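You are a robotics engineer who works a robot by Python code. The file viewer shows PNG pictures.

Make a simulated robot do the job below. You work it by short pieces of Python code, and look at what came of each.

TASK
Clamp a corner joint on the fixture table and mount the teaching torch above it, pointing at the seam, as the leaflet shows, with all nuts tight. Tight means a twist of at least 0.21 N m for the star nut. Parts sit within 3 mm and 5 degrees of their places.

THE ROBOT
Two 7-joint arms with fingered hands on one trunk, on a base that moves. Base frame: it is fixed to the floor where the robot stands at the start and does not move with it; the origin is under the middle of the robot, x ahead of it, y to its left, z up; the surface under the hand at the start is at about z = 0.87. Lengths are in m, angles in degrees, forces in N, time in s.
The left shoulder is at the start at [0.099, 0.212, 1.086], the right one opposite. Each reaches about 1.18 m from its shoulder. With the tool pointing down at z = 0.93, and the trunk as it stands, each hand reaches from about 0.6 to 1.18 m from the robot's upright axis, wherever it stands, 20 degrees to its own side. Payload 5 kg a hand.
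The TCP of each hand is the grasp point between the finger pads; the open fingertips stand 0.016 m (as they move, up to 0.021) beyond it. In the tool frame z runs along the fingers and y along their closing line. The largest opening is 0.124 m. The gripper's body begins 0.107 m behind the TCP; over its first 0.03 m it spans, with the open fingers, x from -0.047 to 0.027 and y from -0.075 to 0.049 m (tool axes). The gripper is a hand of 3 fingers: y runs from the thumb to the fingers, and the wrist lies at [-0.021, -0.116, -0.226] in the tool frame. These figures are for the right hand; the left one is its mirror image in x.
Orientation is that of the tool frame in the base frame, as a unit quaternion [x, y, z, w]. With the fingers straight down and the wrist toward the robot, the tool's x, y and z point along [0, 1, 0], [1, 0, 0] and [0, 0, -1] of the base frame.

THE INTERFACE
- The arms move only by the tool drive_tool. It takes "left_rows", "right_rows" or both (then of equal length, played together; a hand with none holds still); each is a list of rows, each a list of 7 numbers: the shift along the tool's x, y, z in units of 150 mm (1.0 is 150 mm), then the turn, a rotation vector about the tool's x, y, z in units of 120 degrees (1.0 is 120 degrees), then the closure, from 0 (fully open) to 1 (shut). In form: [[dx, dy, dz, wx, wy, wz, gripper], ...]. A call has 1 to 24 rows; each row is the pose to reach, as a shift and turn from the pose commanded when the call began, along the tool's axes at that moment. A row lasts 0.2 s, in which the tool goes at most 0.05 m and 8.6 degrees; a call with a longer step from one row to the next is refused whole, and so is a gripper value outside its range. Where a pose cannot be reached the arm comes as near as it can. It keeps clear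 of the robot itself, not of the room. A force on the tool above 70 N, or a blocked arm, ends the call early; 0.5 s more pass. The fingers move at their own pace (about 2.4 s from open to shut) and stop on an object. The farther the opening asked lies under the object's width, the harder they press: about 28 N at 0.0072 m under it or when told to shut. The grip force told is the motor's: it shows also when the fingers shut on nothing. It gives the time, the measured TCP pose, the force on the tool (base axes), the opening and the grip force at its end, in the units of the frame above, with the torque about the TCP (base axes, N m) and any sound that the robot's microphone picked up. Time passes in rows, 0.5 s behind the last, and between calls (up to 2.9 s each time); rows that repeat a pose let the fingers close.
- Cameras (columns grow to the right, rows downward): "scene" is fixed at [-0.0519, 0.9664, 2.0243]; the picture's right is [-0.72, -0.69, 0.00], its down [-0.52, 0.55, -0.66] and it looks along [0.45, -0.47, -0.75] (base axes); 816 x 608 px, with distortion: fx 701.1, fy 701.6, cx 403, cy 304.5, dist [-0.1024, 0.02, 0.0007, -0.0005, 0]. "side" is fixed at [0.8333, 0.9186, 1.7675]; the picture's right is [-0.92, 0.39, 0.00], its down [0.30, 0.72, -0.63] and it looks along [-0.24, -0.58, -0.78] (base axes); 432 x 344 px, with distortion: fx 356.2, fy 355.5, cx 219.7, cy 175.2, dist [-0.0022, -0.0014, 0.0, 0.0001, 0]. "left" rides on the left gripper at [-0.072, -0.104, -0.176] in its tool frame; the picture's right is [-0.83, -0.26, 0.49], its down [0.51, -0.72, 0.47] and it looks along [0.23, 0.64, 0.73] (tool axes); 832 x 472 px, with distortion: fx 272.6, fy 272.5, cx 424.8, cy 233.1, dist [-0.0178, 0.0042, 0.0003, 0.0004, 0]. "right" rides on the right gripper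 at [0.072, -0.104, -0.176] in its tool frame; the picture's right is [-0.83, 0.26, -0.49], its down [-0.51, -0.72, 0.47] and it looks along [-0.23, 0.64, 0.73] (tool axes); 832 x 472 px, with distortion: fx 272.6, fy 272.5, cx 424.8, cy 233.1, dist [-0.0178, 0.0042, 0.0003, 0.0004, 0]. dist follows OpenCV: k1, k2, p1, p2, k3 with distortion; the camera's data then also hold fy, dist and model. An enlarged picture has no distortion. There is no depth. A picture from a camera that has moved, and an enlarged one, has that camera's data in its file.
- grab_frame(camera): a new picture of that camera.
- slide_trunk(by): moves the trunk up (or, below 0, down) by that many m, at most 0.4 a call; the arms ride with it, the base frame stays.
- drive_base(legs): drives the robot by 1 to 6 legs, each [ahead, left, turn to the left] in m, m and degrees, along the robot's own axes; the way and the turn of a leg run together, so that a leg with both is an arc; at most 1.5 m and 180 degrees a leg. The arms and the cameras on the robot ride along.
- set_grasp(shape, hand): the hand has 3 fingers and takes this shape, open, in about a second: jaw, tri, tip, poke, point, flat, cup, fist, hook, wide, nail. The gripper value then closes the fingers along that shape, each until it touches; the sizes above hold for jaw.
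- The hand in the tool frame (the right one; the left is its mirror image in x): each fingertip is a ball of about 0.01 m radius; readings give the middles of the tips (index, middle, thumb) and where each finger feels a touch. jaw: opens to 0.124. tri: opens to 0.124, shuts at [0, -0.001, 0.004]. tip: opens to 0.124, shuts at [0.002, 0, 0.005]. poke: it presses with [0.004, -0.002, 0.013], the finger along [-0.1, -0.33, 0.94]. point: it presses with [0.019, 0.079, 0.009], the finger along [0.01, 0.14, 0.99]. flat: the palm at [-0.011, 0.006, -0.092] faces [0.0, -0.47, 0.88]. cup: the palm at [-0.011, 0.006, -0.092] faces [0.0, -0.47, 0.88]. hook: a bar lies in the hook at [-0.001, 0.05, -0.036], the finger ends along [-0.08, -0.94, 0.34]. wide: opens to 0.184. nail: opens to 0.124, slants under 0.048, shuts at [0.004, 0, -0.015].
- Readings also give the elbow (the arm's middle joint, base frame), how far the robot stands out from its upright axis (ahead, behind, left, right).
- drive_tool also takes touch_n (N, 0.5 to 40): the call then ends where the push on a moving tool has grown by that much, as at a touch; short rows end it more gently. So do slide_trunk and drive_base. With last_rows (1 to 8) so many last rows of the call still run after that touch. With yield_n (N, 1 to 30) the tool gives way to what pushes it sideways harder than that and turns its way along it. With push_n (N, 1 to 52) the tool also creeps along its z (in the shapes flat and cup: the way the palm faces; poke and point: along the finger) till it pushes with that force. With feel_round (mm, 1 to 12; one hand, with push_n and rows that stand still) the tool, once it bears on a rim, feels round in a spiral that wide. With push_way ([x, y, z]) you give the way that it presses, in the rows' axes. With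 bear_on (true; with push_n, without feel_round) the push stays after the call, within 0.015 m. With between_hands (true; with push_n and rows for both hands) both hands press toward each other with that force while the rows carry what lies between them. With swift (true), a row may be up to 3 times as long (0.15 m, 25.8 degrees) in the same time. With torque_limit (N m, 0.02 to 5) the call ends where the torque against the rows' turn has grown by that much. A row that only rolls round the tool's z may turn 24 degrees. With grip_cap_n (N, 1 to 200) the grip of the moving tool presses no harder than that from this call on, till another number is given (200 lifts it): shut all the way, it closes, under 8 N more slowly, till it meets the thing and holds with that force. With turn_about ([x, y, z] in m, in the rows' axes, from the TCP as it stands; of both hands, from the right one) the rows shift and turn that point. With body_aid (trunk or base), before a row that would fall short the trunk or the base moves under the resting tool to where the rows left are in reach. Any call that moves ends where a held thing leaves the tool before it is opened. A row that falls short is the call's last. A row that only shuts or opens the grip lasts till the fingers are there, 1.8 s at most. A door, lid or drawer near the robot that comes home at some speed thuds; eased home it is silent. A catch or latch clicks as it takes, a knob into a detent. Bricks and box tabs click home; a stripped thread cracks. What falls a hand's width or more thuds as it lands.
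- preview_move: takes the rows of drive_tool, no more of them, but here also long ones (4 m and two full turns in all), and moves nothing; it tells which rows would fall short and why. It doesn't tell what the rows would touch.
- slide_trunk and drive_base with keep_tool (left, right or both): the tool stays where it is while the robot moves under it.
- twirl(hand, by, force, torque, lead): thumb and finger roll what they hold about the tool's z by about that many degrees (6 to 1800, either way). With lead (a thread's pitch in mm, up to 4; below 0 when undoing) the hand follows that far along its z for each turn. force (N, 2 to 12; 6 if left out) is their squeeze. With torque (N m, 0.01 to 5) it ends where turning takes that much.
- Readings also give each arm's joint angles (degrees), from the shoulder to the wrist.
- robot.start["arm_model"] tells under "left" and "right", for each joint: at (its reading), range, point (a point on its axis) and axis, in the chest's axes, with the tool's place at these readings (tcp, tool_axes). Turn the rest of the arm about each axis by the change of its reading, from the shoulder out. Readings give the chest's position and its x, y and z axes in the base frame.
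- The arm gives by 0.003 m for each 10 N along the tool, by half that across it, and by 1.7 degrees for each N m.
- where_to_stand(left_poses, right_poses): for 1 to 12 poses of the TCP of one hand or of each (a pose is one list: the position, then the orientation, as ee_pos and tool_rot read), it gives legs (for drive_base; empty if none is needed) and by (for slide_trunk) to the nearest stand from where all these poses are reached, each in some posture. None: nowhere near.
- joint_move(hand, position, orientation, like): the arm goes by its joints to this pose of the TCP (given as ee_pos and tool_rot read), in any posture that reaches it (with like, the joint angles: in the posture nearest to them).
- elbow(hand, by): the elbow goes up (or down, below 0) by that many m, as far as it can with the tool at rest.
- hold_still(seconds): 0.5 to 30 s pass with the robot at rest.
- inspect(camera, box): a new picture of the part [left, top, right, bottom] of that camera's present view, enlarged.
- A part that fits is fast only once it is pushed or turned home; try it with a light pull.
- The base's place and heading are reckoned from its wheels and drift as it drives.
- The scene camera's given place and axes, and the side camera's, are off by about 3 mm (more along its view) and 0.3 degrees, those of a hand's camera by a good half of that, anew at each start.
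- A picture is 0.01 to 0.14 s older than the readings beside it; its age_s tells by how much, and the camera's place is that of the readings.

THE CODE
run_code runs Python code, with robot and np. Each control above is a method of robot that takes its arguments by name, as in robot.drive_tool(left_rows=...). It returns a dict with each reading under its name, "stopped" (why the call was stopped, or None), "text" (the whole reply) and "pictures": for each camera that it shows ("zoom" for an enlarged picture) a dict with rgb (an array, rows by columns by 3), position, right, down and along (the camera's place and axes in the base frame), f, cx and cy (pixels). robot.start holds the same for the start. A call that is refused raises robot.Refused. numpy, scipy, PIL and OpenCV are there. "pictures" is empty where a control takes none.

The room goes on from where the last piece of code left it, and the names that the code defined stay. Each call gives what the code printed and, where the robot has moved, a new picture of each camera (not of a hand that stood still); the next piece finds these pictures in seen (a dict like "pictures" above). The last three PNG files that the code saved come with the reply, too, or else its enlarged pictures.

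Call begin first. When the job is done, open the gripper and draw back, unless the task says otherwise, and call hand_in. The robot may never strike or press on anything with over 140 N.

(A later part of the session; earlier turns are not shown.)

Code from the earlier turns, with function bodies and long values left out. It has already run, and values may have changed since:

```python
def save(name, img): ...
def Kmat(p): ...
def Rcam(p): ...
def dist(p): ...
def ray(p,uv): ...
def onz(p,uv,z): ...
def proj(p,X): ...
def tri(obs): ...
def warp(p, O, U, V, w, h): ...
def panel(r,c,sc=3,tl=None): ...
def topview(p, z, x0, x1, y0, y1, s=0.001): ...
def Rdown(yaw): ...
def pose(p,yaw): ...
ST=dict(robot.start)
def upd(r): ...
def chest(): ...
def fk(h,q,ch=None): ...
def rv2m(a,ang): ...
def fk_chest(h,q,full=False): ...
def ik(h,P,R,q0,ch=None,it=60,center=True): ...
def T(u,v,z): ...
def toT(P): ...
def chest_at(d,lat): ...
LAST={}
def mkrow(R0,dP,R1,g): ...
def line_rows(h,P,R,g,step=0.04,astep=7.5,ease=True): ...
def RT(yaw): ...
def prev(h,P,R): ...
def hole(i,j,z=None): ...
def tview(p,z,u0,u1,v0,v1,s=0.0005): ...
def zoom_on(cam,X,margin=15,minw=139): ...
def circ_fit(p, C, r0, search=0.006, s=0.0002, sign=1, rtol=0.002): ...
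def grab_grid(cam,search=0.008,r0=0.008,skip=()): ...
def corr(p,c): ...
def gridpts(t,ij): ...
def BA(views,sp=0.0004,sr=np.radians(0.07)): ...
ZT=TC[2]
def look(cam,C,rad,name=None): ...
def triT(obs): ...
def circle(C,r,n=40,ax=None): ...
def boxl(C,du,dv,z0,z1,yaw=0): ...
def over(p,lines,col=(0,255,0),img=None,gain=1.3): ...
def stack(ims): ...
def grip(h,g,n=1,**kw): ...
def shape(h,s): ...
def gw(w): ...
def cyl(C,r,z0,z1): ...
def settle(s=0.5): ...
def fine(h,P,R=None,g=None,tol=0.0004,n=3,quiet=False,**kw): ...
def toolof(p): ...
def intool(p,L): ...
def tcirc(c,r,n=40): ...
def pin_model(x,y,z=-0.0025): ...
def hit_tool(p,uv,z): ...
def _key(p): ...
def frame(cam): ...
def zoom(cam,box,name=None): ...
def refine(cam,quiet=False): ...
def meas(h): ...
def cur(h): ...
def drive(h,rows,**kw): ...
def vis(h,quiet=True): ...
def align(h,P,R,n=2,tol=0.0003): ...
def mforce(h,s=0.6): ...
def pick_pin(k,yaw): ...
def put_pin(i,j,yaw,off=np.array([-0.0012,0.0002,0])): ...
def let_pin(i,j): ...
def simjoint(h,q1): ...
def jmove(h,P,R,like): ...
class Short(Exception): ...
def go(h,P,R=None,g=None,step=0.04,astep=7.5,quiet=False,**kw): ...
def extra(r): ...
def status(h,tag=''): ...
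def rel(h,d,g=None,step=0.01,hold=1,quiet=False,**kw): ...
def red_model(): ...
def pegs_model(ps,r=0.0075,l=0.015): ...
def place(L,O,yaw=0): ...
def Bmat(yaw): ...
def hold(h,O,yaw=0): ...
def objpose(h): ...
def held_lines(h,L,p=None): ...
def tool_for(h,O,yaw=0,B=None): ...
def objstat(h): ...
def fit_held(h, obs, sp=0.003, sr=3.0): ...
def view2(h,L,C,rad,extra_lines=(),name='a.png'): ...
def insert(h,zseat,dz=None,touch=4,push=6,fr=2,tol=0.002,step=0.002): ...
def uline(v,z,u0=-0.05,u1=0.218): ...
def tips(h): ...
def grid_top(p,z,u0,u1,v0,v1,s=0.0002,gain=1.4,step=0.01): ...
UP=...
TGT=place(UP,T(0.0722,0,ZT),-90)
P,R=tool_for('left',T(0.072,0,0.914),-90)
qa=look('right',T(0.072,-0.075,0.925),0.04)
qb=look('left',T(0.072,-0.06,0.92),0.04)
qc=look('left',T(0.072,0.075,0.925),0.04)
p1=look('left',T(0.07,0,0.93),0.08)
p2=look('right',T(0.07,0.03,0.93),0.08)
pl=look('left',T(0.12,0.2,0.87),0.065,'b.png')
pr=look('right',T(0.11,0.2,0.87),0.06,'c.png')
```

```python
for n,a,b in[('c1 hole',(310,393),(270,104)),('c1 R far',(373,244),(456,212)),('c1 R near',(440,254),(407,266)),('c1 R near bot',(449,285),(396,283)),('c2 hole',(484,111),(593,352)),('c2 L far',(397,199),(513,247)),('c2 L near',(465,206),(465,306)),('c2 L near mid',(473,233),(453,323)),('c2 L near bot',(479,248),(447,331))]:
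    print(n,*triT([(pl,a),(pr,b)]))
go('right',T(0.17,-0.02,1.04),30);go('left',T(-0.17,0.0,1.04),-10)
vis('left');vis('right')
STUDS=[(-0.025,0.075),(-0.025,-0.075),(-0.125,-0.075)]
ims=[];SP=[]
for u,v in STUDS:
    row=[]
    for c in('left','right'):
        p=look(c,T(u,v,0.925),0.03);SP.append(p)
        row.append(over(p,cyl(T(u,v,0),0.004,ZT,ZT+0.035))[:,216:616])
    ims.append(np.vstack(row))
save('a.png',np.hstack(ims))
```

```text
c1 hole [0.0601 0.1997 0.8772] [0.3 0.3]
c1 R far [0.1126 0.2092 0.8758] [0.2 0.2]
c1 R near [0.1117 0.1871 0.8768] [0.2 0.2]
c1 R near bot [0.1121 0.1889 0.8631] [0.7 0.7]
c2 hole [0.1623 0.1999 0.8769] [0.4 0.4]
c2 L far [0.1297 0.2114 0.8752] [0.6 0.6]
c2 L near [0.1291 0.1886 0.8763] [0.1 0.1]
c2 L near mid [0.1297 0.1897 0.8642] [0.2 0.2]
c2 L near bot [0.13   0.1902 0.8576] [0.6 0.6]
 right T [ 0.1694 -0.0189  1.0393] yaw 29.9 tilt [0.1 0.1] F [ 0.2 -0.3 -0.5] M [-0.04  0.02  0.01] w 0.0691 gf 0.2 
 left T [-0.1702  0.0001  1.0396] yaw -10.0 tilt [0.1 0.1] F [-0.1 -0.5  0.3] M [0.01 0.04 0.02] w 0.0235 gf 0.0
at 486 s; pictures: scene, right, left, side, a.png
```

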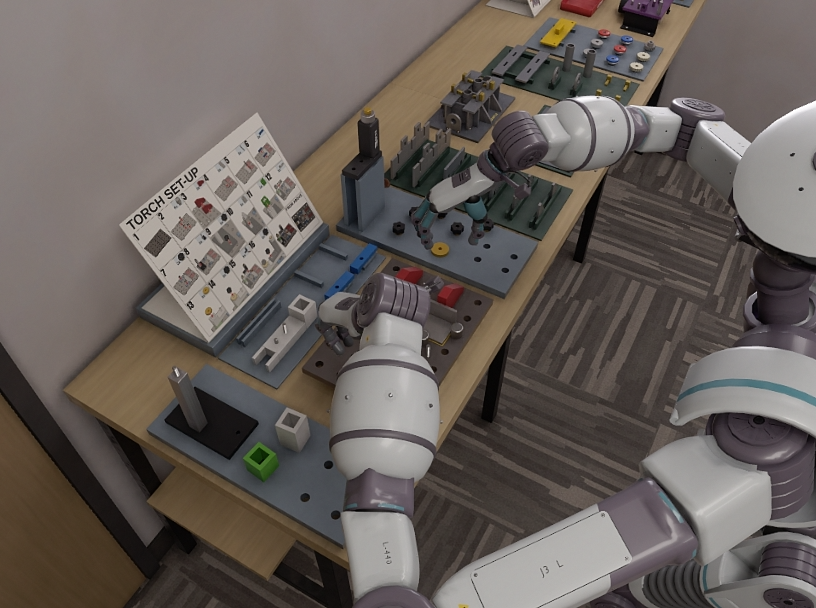

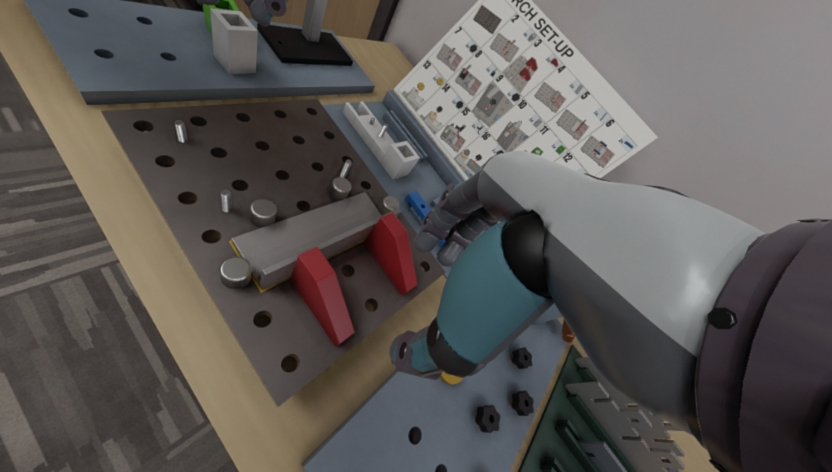

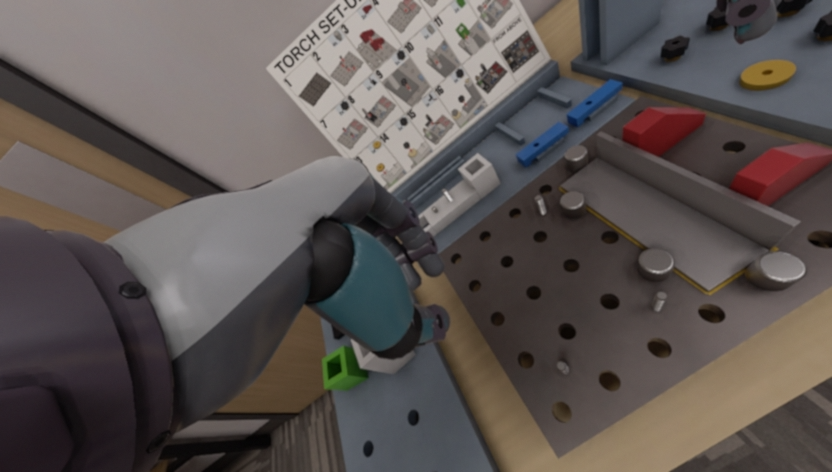

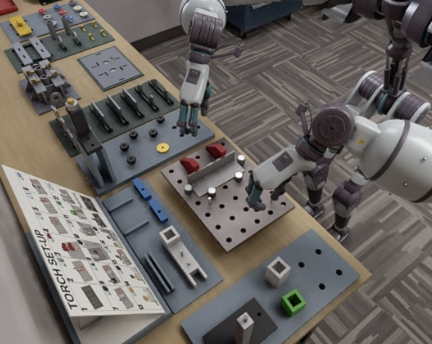

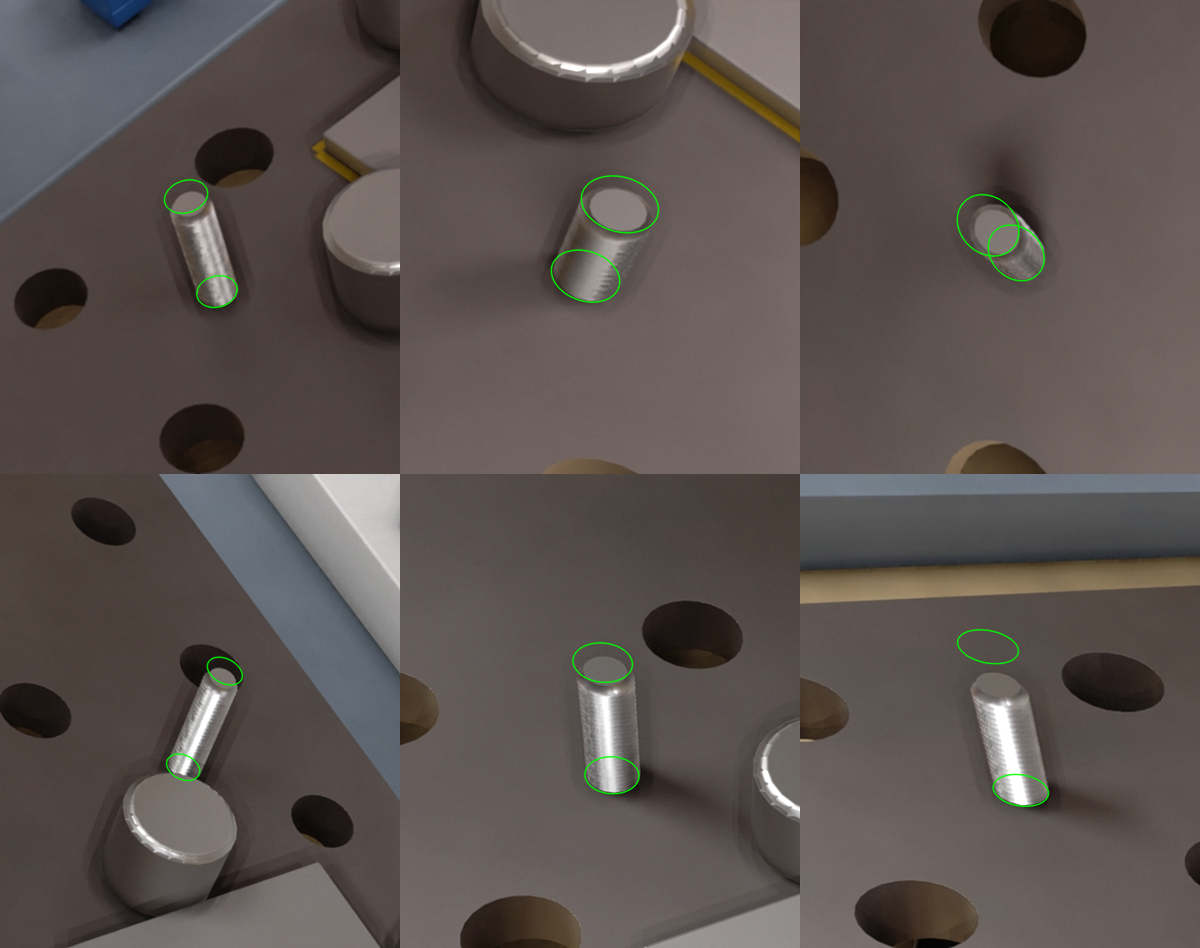

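```python
def rect(u0,u1,v0,v1,z):return np.array([(u0,v0,z),(u1,v0,z),(u1,v1,z),(u0,v1,z),(u0,v0,z)])
def box3(u0,u1,v0,v1,z0,z1):return [rect(u0,u1,v0,v1,z0),rect(u0,u1,v0,v1,z1)]+[np.array([(u,v,z0),(u,v,z1)]) for u in(u0,u1) for v in(v0,v1)]
CLAMP=box3(-0.0325,0.052,-0.011,0.011,0.005,0.019)+[tcirc((0,0,0.019),0.0048),rect(-0.0325,-0.018,-0.011,0.011,0)]
go('left',T(-0.2,0.08,1.04),-30,quiet=True)
go('right',T(0.057,0.17,1.03),0,g=gw(0.031));vis('right')
go('right',T(0.057,0.1998,0.92),-1.5)
vis('right',False);vis('left')
L=place(CLAMP,T(0.0601,0.1997,0.858),-1.6)
p1=look('right',T(0.06,0.2,0.875),0.04);p2=look('left',T(0.06,0.2,0.885),0.04)
save('a.png',stack([over(p,L) for p in(p1,p2)]))
```

```text
right T [0.0568 0.1699 1.0299] yaw 0.0 tilt [-0.1  0. ] F [-0.8  0.8 -0.1] M [0. 0. 0.] w 0.0284 gf 0.1 
 right T [0.057  0.1994 0.9199] yaw -1.5 tilt [-0.1  0.1] F [-0.1  0.  -0.7] M [0.01 0.01 0.02] w 0.0295 gf 0.1 
refine: few holes 2
at 491 s; pictures: scene, right, left, side, a.png
```

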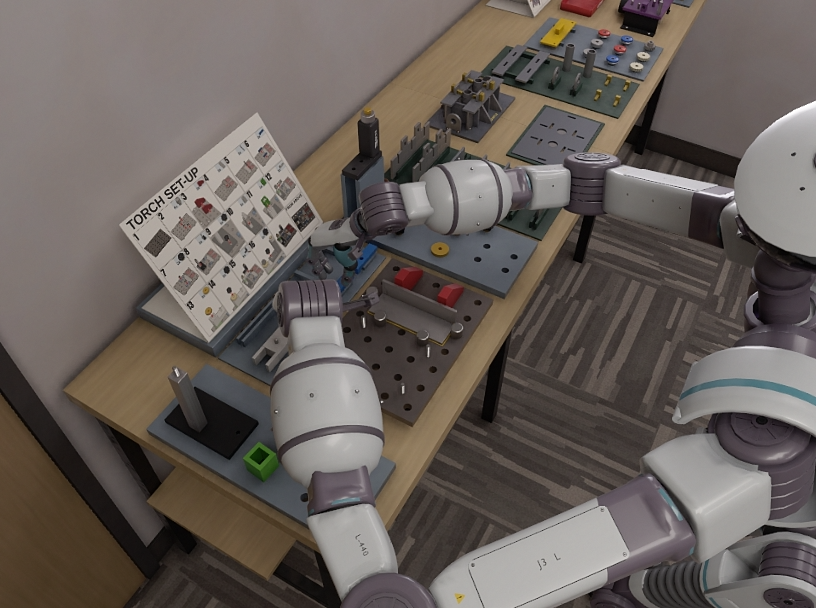

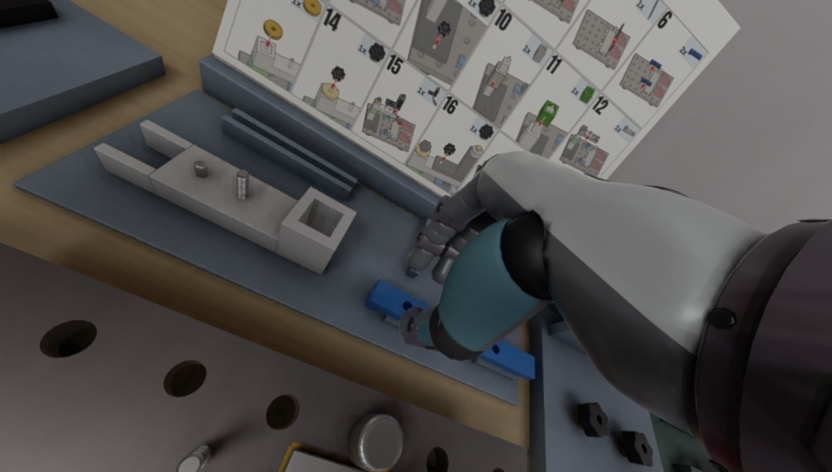

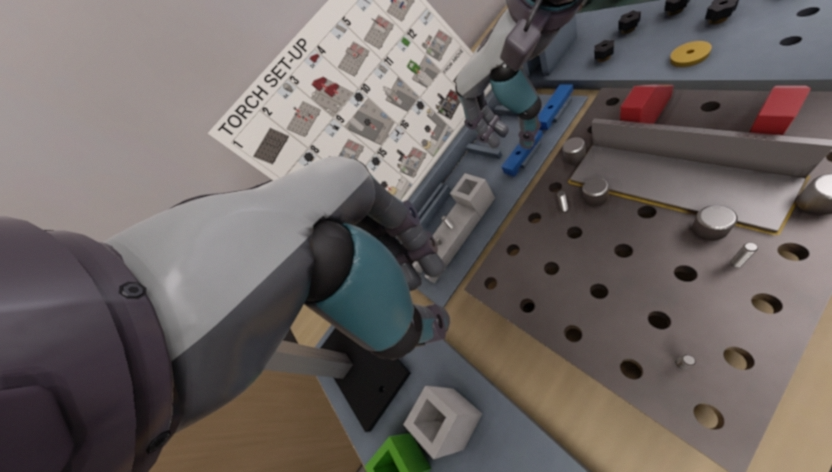

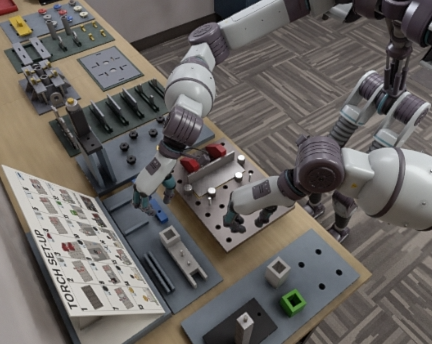

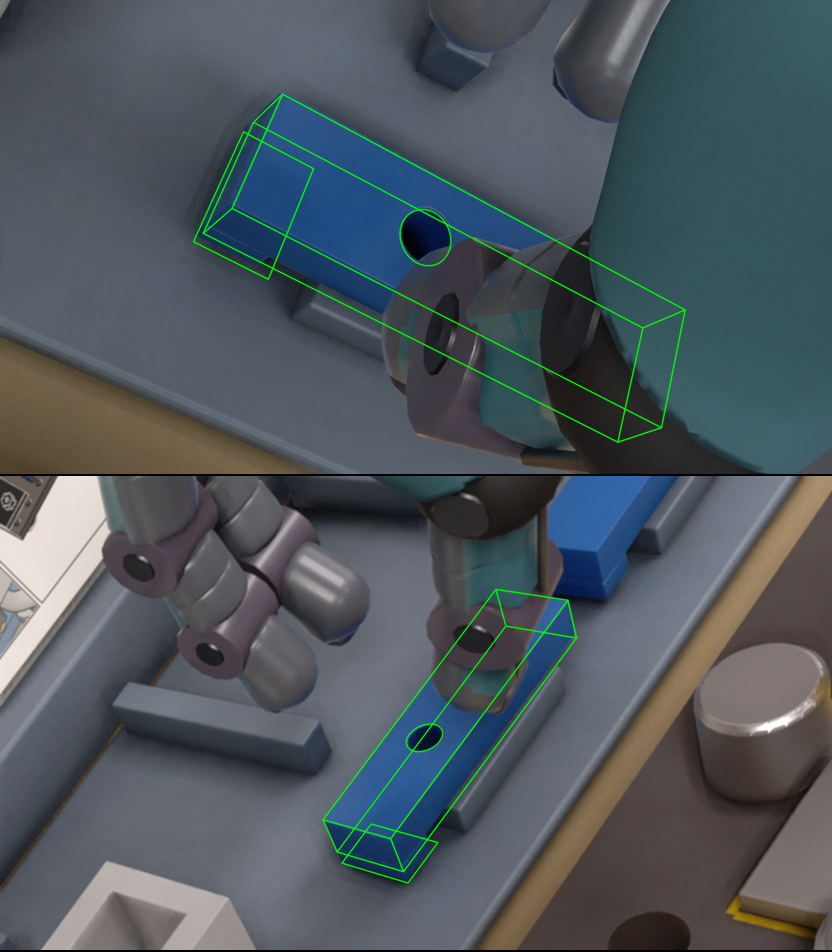

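```python
r=rel('right',(0,0,-0.043),step=0.003,touch_n=3);print(LAST['r'].get('right_touch'))
assert cur('right')[0][2]<0.879
hold('right',T(0.0601,0.1997,0.858),-1.6)
grip('right',1.0,3,grip_cap_n=20);status('right');print(ST['right_fingertips'],LAST['r'].get('right_touch'))
rel('right',(0,0,0.012),step=0.003);rel('right',(0,0,0.1),step=0.02,quiet=True)
P,R=tool_for('right',T(-0.025,0.075,0.97),0);go('right',P,R,step=0.025)
P,R=tool_for('right',T(-0.025,0.075,0.94),0);align('right',P,R);objstat('right')
def studl(k):return cyl(T(*STUDS[k],0),0.004,ZT,ZT+(0.033 if k<2 else 0.026))
p1,p2=view2('right',CLAMP,T(-0.02,0.075,0.95),0.04,studl(0))
```

```text
right T [0.0569 0.1995 0.8768] yaw -1.5 tilt [-0.2  0.1] F [-0.5  0.1 -0.3] M [-0.02 -0.01  0.01] w 0.0295 gf 0.0 
None
 right T [0.0569 0.1995 0.8768] yaw -1.5 tilt [-0.2  0.1] F [-0.4  3.3  1.7] M [ 0.08 -0.03  0.04] w 0.0191 gf 12.3 
[[0.0122, 0.0177, 0.0048], [-0.0129, 0.0203, 0.004], [-0.0016, -0.0188, 0.0034]] [[0.0114, 0.0102, 0.0059], [-0.0131, 0.0136, 0.0092], [0.0001, -0.0118, 0.0038]]
 right T [0.0569 0.1995 0.8888] yaw -1.5 tilt [-0.2  0.1] F [ 0.5 -0.4 -1.7] M [0.02 0.   0.  ] w 0.0172 gf 20.5 
 right T [-0.0279  0.0743  0.9886] yaw 0.0 tilt [-0.1  0.1] F [ 0.8  0.5 -1.3] M [-0.    0.08  0.01] w 0.0165 gf 20.1 
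aligned right T [-0.0285  0.0745  0.958 ] yaw 0.1 tilt [-0.3  0.3] F [ 0.3  0.4 -1.9] M [0.02 0.06 0.01] w 0.0165 gf 20.2 
  obj [-0.0253  0.0748  0.9392] yaw 0.02 up leans (u,v) [ 0.11 -0.17]
at 503 s; pictures: scene, right, side, a.png
```

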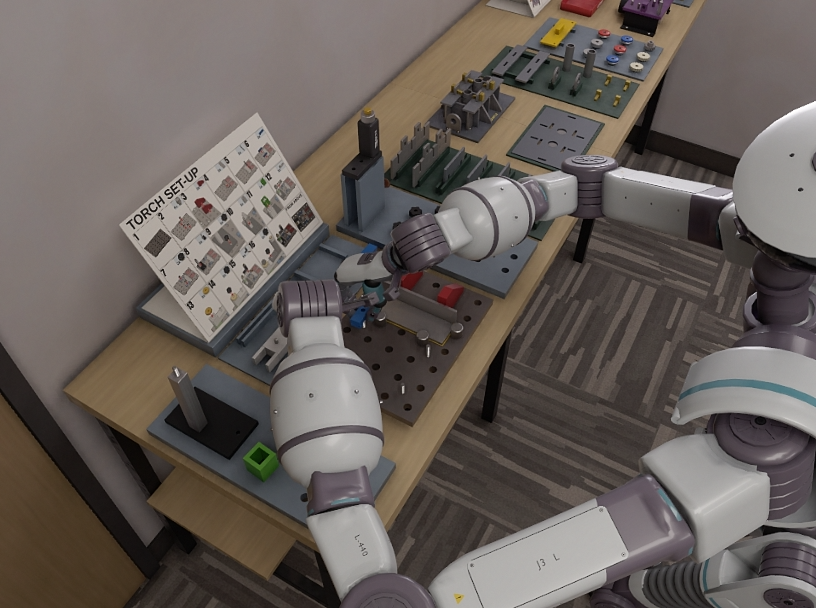

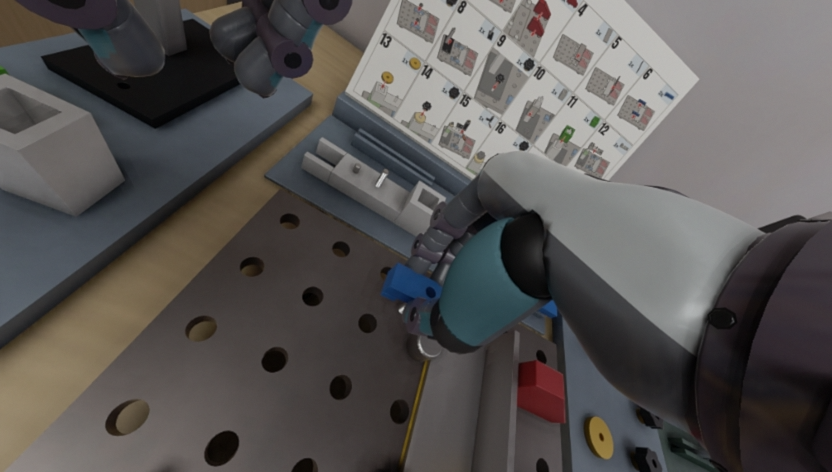

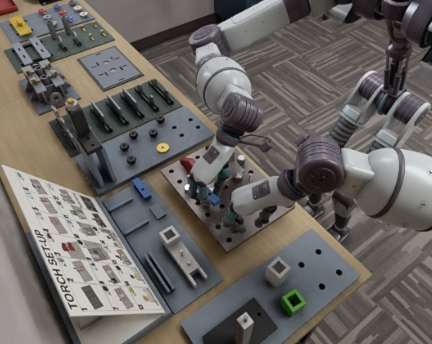

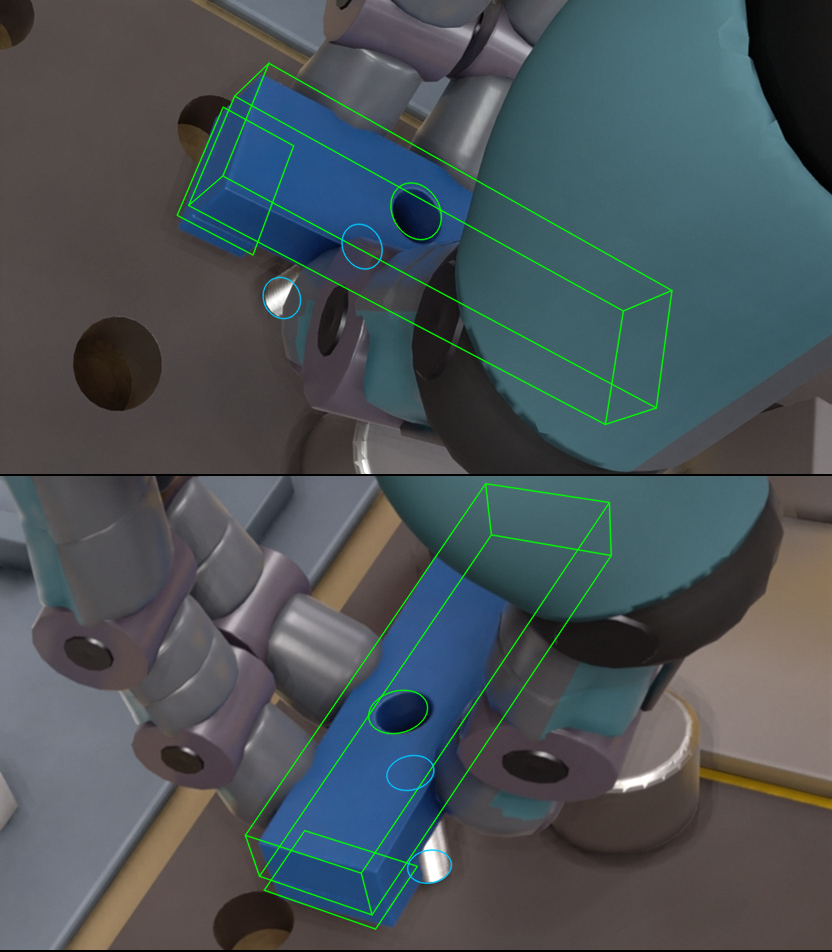

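```python
CC=dict(lf=(-0.0325,0.011,0.019),ln=(-0.0325,-0.011,0.019),h=(0,0,0.019),bn=(-0.0325,-0.011,0),bf=(-0.0325,0.011,0),rf=(0.052,0.011,0.019),rn=(0.052,-0.011,0.019))
fit_held('right',[(p1,CC['lf'],(265,75)),(p1,CC['ln'],(226,188)),(p1,CC['h'],(416,213)),(p1,CC['bn'],(180,229)),(p2,CC['lf'],(260,367)),(p2,CC['ln'],(379,396)),(p2,CC['h'],(403,236)),(p2,CC['bn'],(393,451))],sr=4)
objstat('right');print(ST['right_fingertips'],LAST['r'].get('right_touch'))
P,R=tool_for('right',T(-0.025,0.075,0.938),0);align('right',P,R);objstat('right')
p1,p2=view2('right',CLAMP,T(-0.02,0.075,0.95),0.04,studl(0))
p3=look('side',T(-0.02,0.075,0.95),0.04);save('b.png',over(p3,held_lines('right',CLAMP)))
```

```text
fit shift mm [-0.6 -0.7  0.3] deg [ 0.9  0.1 -3.2] res mm [-0.3 -0.  -0.3  0.6  0.2  0.3 -0.4  0.5 -0.6 -0.7 -0.3 -0.2 -0.3 -0.3 -0.1  0.2]
  obj [-0.0248  0.0741  0.9389] yaw 3.26 up leans (u,v) [0.2  0.75]
[[0.0119, 0.0166, 0.0058], [-0.0118, 0.0175, 0.0043], [0.0, -0.0189, 0.0032]] [[0.012, 0.0101, 0.0047], [-0.0118, 0.0126, 0.0038], [0.0001, -0.0115, 0.0028]]
aligned right T [-0.0288  0.0748  0.9569] yaw -3.5 tilt [0.3 1.1] F [ 0.1 -0.  -1.1] M [0.01 0.03 0.03] w 0.0165 gf 19.4 
  obj [-0.025   0.0745  0.9378] yaw -0.33 up leans (u,v) [-0.3  -0.09]
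at 504 s; pictures: scene, right, side, a.png, b.png
```

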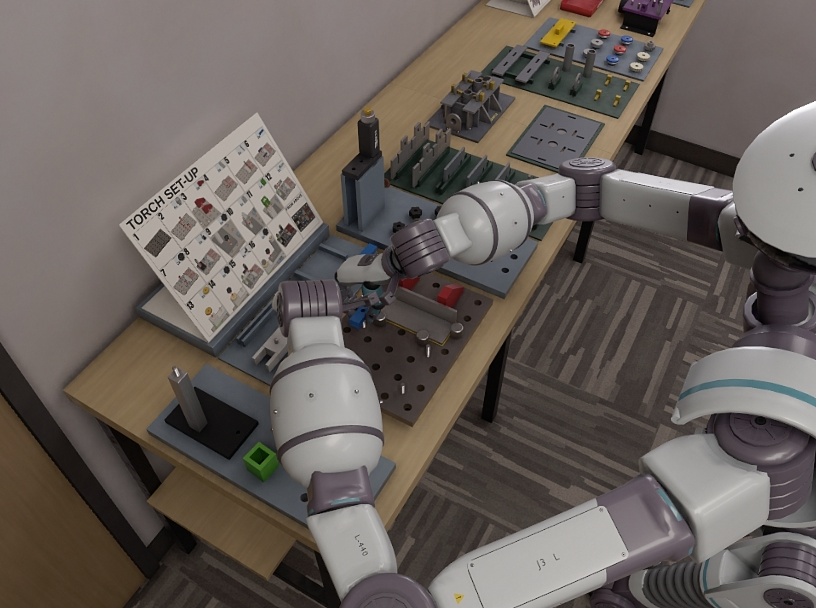

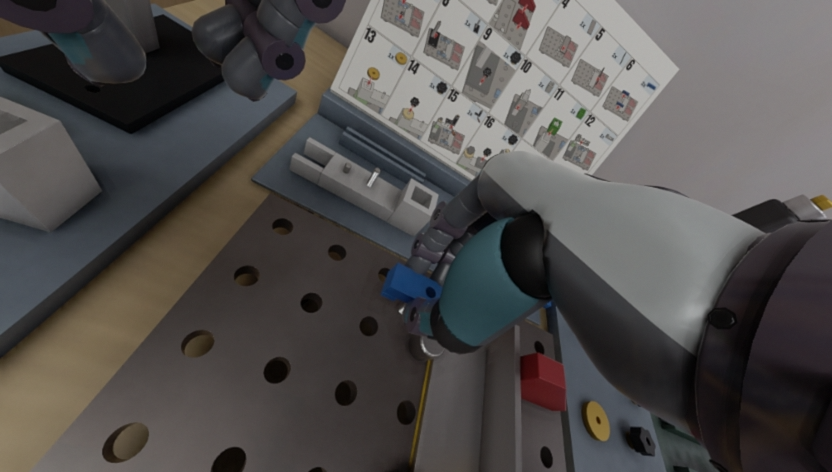

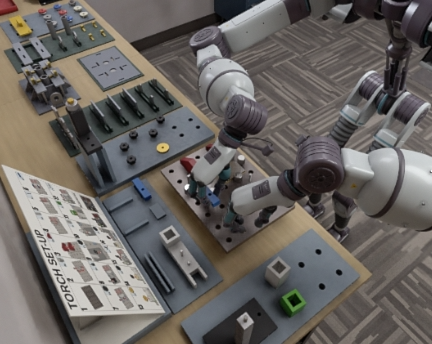

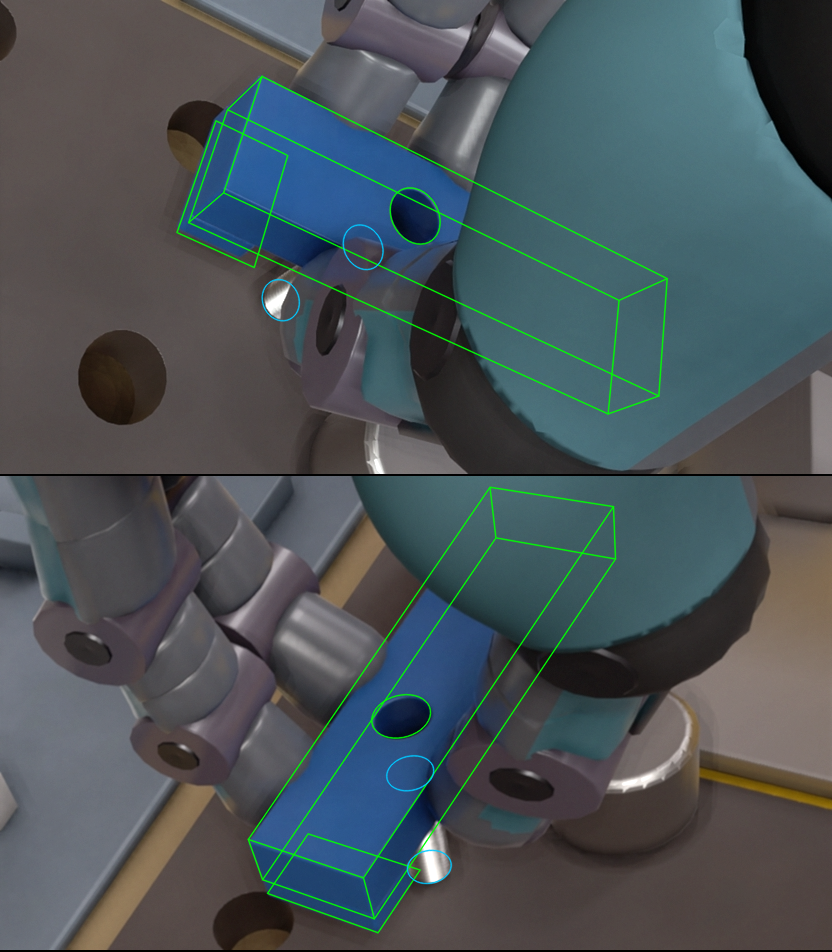

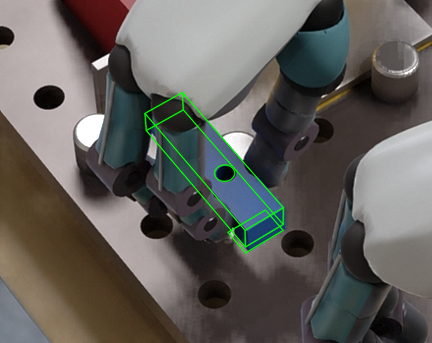

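```python
rel('right',(0,0.0004,0),quiet=True)
ok=insert('right',ZT,touch=3,push=4,fr=2);print(ok,LAST['r'].get('right_touch'))
p1,p2=view2('right',CLAMP,T(-0.02,0.075,0.92),0.045,studl(0))
```

```text
right T [-0.0291  0.0758  0.9237] yaw -3.4 tilt [0.4 1.1] F [-0.1 -0.2 -0.1] M [ 0.02 -0.06 -0.06] w 0.0171 gf 20.0 STOP: stopped in row 19 (right hand): the force on the tool changed by as much as was asked; the comm
  obj [-0.0252  0.0754  0.9046] yaw -0.26 up leans (u,v) [-0.37 -0.11]
True [[0.0119, 0.0104, 0.0053], [-0.0129, 0.0104, 0.0035], [-0.0002, -0.0125, 0.0034]]
at 509 s; pictures: scene, right, side, a.png
```

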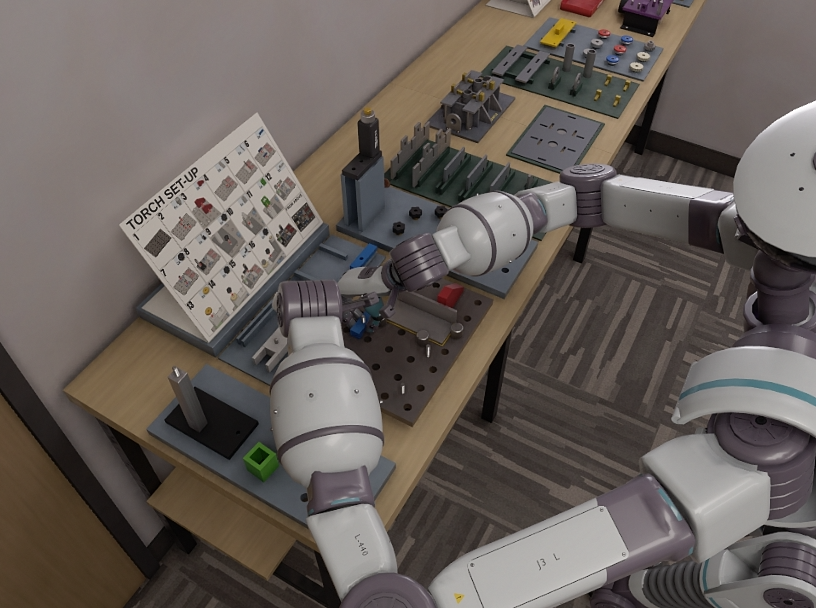

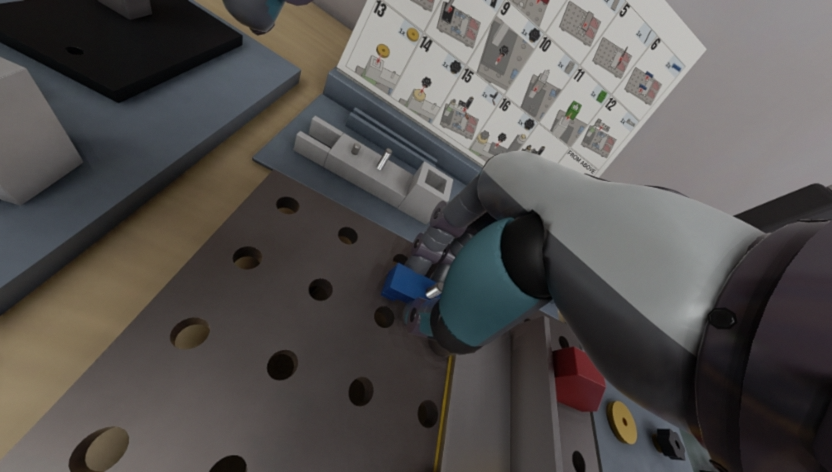

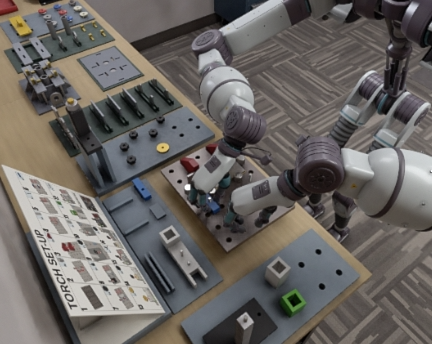

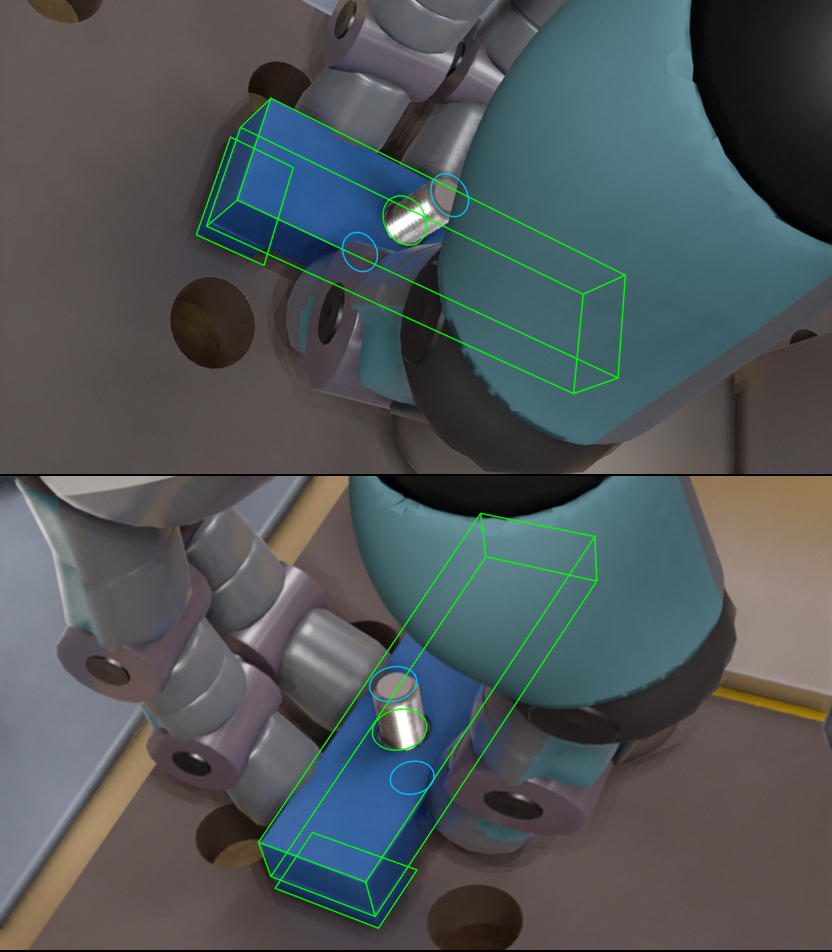

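```python
grip('right',gw(0.031),3);rel('right',(0,0,0.03),step=0.006,quiet=True);rel('right',(0,0,0.07),step=0.02,quiet=True)
go('right',T(0.1493,0.17,1.03),0,g=gw(0.031));vis('right')
go('right',T(0.1493,0.1999,0.92),0)
L=place(CLAMP,T(0.1623,0.1999,0.858),0);p0=look('right',T(0.155,0.2,0.875),0.04);save('b.png',over(p0,L))
r=rel('right',(0,0,-0.042),step=0.003,touch_n=3);print(LAST['r'].get('right_touch'))
assert cur('right')[0][2]<0.88
hold('right',T(0.1623,0.1999,0.858),0)
grip('right',1.0,4,grip_cap_n=22);status('right');print(ST['right_fingertips'],LAST['r'].get('right_touch'))
rel('right',(0,0,0.012),step=0.003);rel('right',(0,0,0.12),step=0.02,quiet=True)
go('left',T(-0.24,0.0,1.04),-45,quiet=True)
P,R=tool_for('right',T(-0.025,-0.075,0.985),0);go('right',P,R,step=0.025)
P,R=tool_for('right',T(-0.025,-0.075,0.94),0);align('right',P,R);objstat('right');print(ST['right_joint angles'])
p1,p2=view2('right',CLAMP,T(-0.02,-0.075,0.95),0.045,studl(1))
```

```text
right T [0.1494 0.1708 1.0299] yaw -0.1 tilt [0.1 0. ] F [-0.4 -0.4 -0.1] M [-0.01 -0.03 -0.01] w 0.0317 gf 0.1 
 right T [0.1491 0.1994 0.92  ] yaw 0.1 tilt [-0.1 -0.1] F [-0.3  0.3 -0.7] M [ 0.03 -0.02  0.01] w 0.0317 gf 0.1 
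 right T [0.149  0.1995 0.8779] yaw 0.1 tilt [-0.1 -0.1] F [ 0.  -0.4  0.2] M [-0.03 -0.   -0.01] w 0.0317 gf 0.0 
None
 right T [0.149  0.1995 0.8779] yaw 0.1 tilt [-0.1 -0.1] F [0.4 3.6 1.7] M [ 0.06 -0.04  0.03] w 0.0200 gf 12.9 
[[0.0115, 0.0177, 0.0053], [-0.0117, 0.0197, 0.0049], [-0.0001, -0.0192, 0.0029]] [[0.0118, 0.011, 0.0055], [-0.012, 0.0136, 0.0096], [-0.0001, -0.011, 0.0026]]
 right T [0.149  0.1994 0.8898] yaw 0.1 tilt [-0.1 -0.1] F [ 0.  -0.2 -1.3] M [0.03 0.03 0.  ] w 0.0169 gf 21.7 
 right T [-0.0381 -0.0756  1.0046] yaw 0.2 tilt [-0.2 -0.2] F [ 0.3 -0.4 -2.3] M [-0.    0.03  0.02] w 0.0170 gf 21.9 
aligned right T [-0.0386 -0.0753  0.9595] yaw 0.2 tilt [-0.2 -0.1] F [-0.  -1.3 -1.9] M [-0.    0.02  0.02] w 0.0170 gf 21.7 
  obj [-0.0254 -0.0748  0.9396] yaw 0.07 up leans (u,v) [0.16 0.  ]
[82.3, 28.9, -72.1, 123.5, 31.2, -100.7, 78.2]
at 531 s; pictures: scene, right, left, side, b.png, a.png
```

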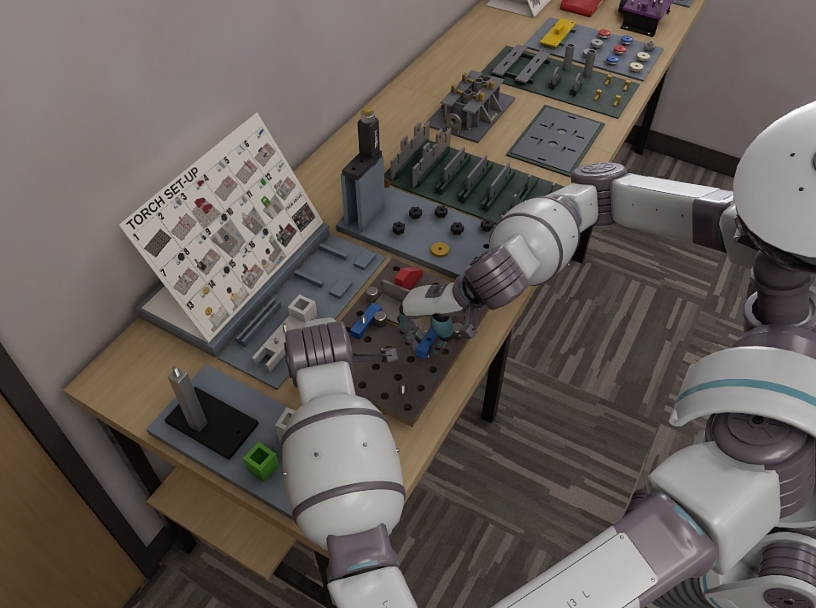

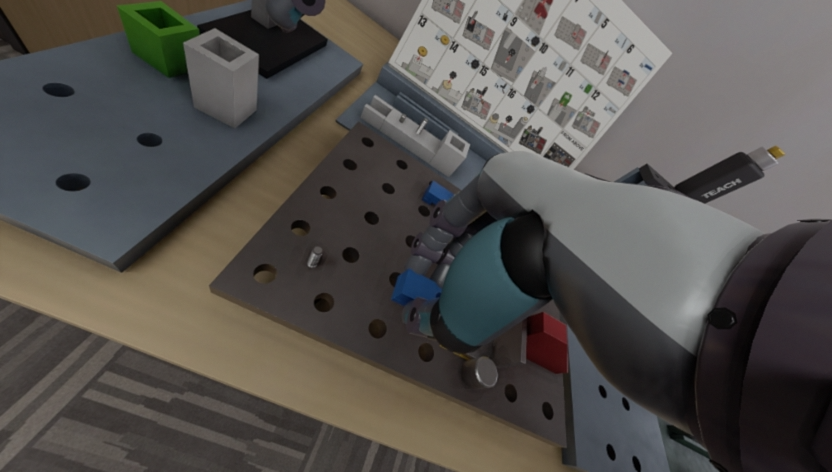

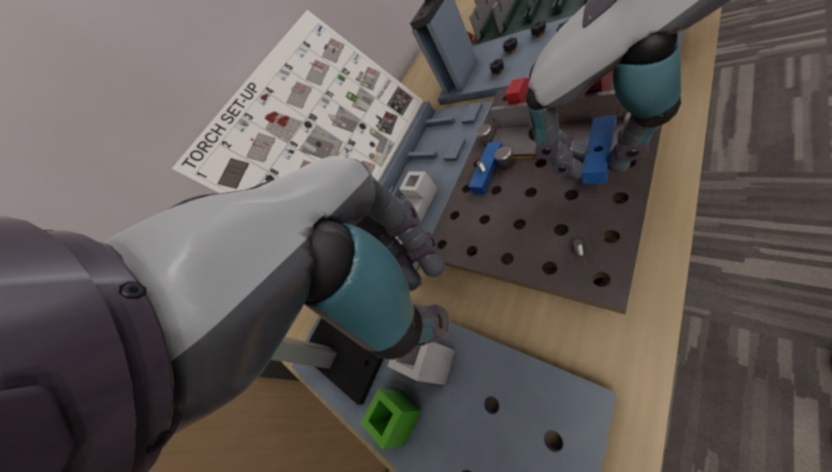

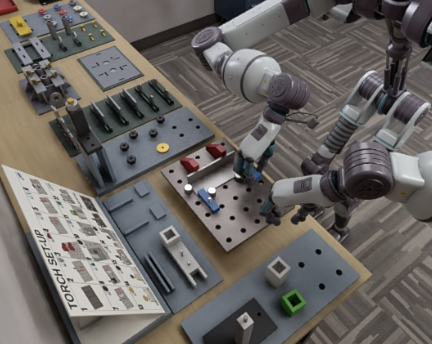

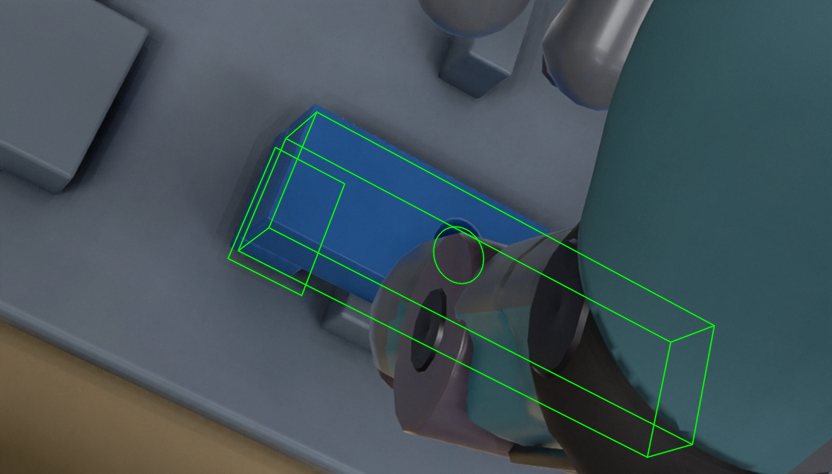

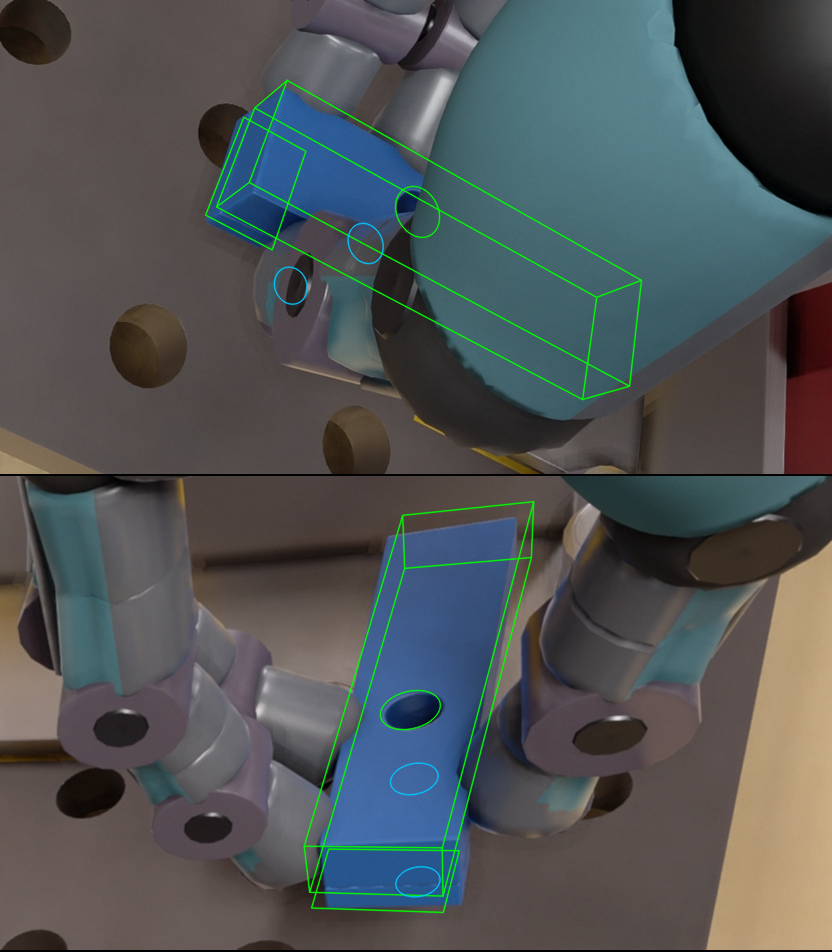

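```python
fit_held('right',[(p1,CC['lf'],(290,90)),(p1,CC['ln'],(256,186)),(p1,CC['bn'],(207,222)),(p2,CC['lf'],(319,367)),(p2,CC['ln'],(458,364)),(p2,CC['h'],(412,235)),(p2,CC['bn'],(461,427)),(p2,CC['bf'],(326,430)),(p2,CC['rf'],(387,60)),(p2,CC['rn'],(517,41))],sr=5)
objstat('right')
P,R=tool_for('right',T(-0.025,-0.075,0.938),0);align('right',P,R);objstat('right');print(ST['right_joint angles'])
p1,p2=view2('right',CLAMP,T(-0.02,-0.075,0.95),0.045,studl(1))
```

```text
fit shift mm [ 0.7 -0.9  0.7] deg [ 1.7  4.1 -3.3] res mm [-0.6 -0.6  0.1  1.2 -0.5  0.5 -0.6 -0.4 -0.2 -1.2  0.  -0.3 -0.3  0.7 -0.2  0.7  0.2 -0.  -0.  -0.2]
  obj [-0.0261 -0.0757  0.9389] yaw 3.35 up leans (u,v) [4.16 1.8 ]
aligned right T [-0.0392 -0.0742  0.9574] yaw -3.3 tilt [4.1 1.5] F [ 0.1  0.1 -1.8] M [-0.01  0.03  0.01] w 0.0170 gf 22.3 
  obj [-0.0252 -0.0748  0.9378] yaw -0.13 up leans (u,v) [-0.12 -0.11]
[83.4, 26.1, -74.4, 122.5, 28.0, -106.6, 80.2]
at 533 s; pictures: scene, right, side, a.png
```

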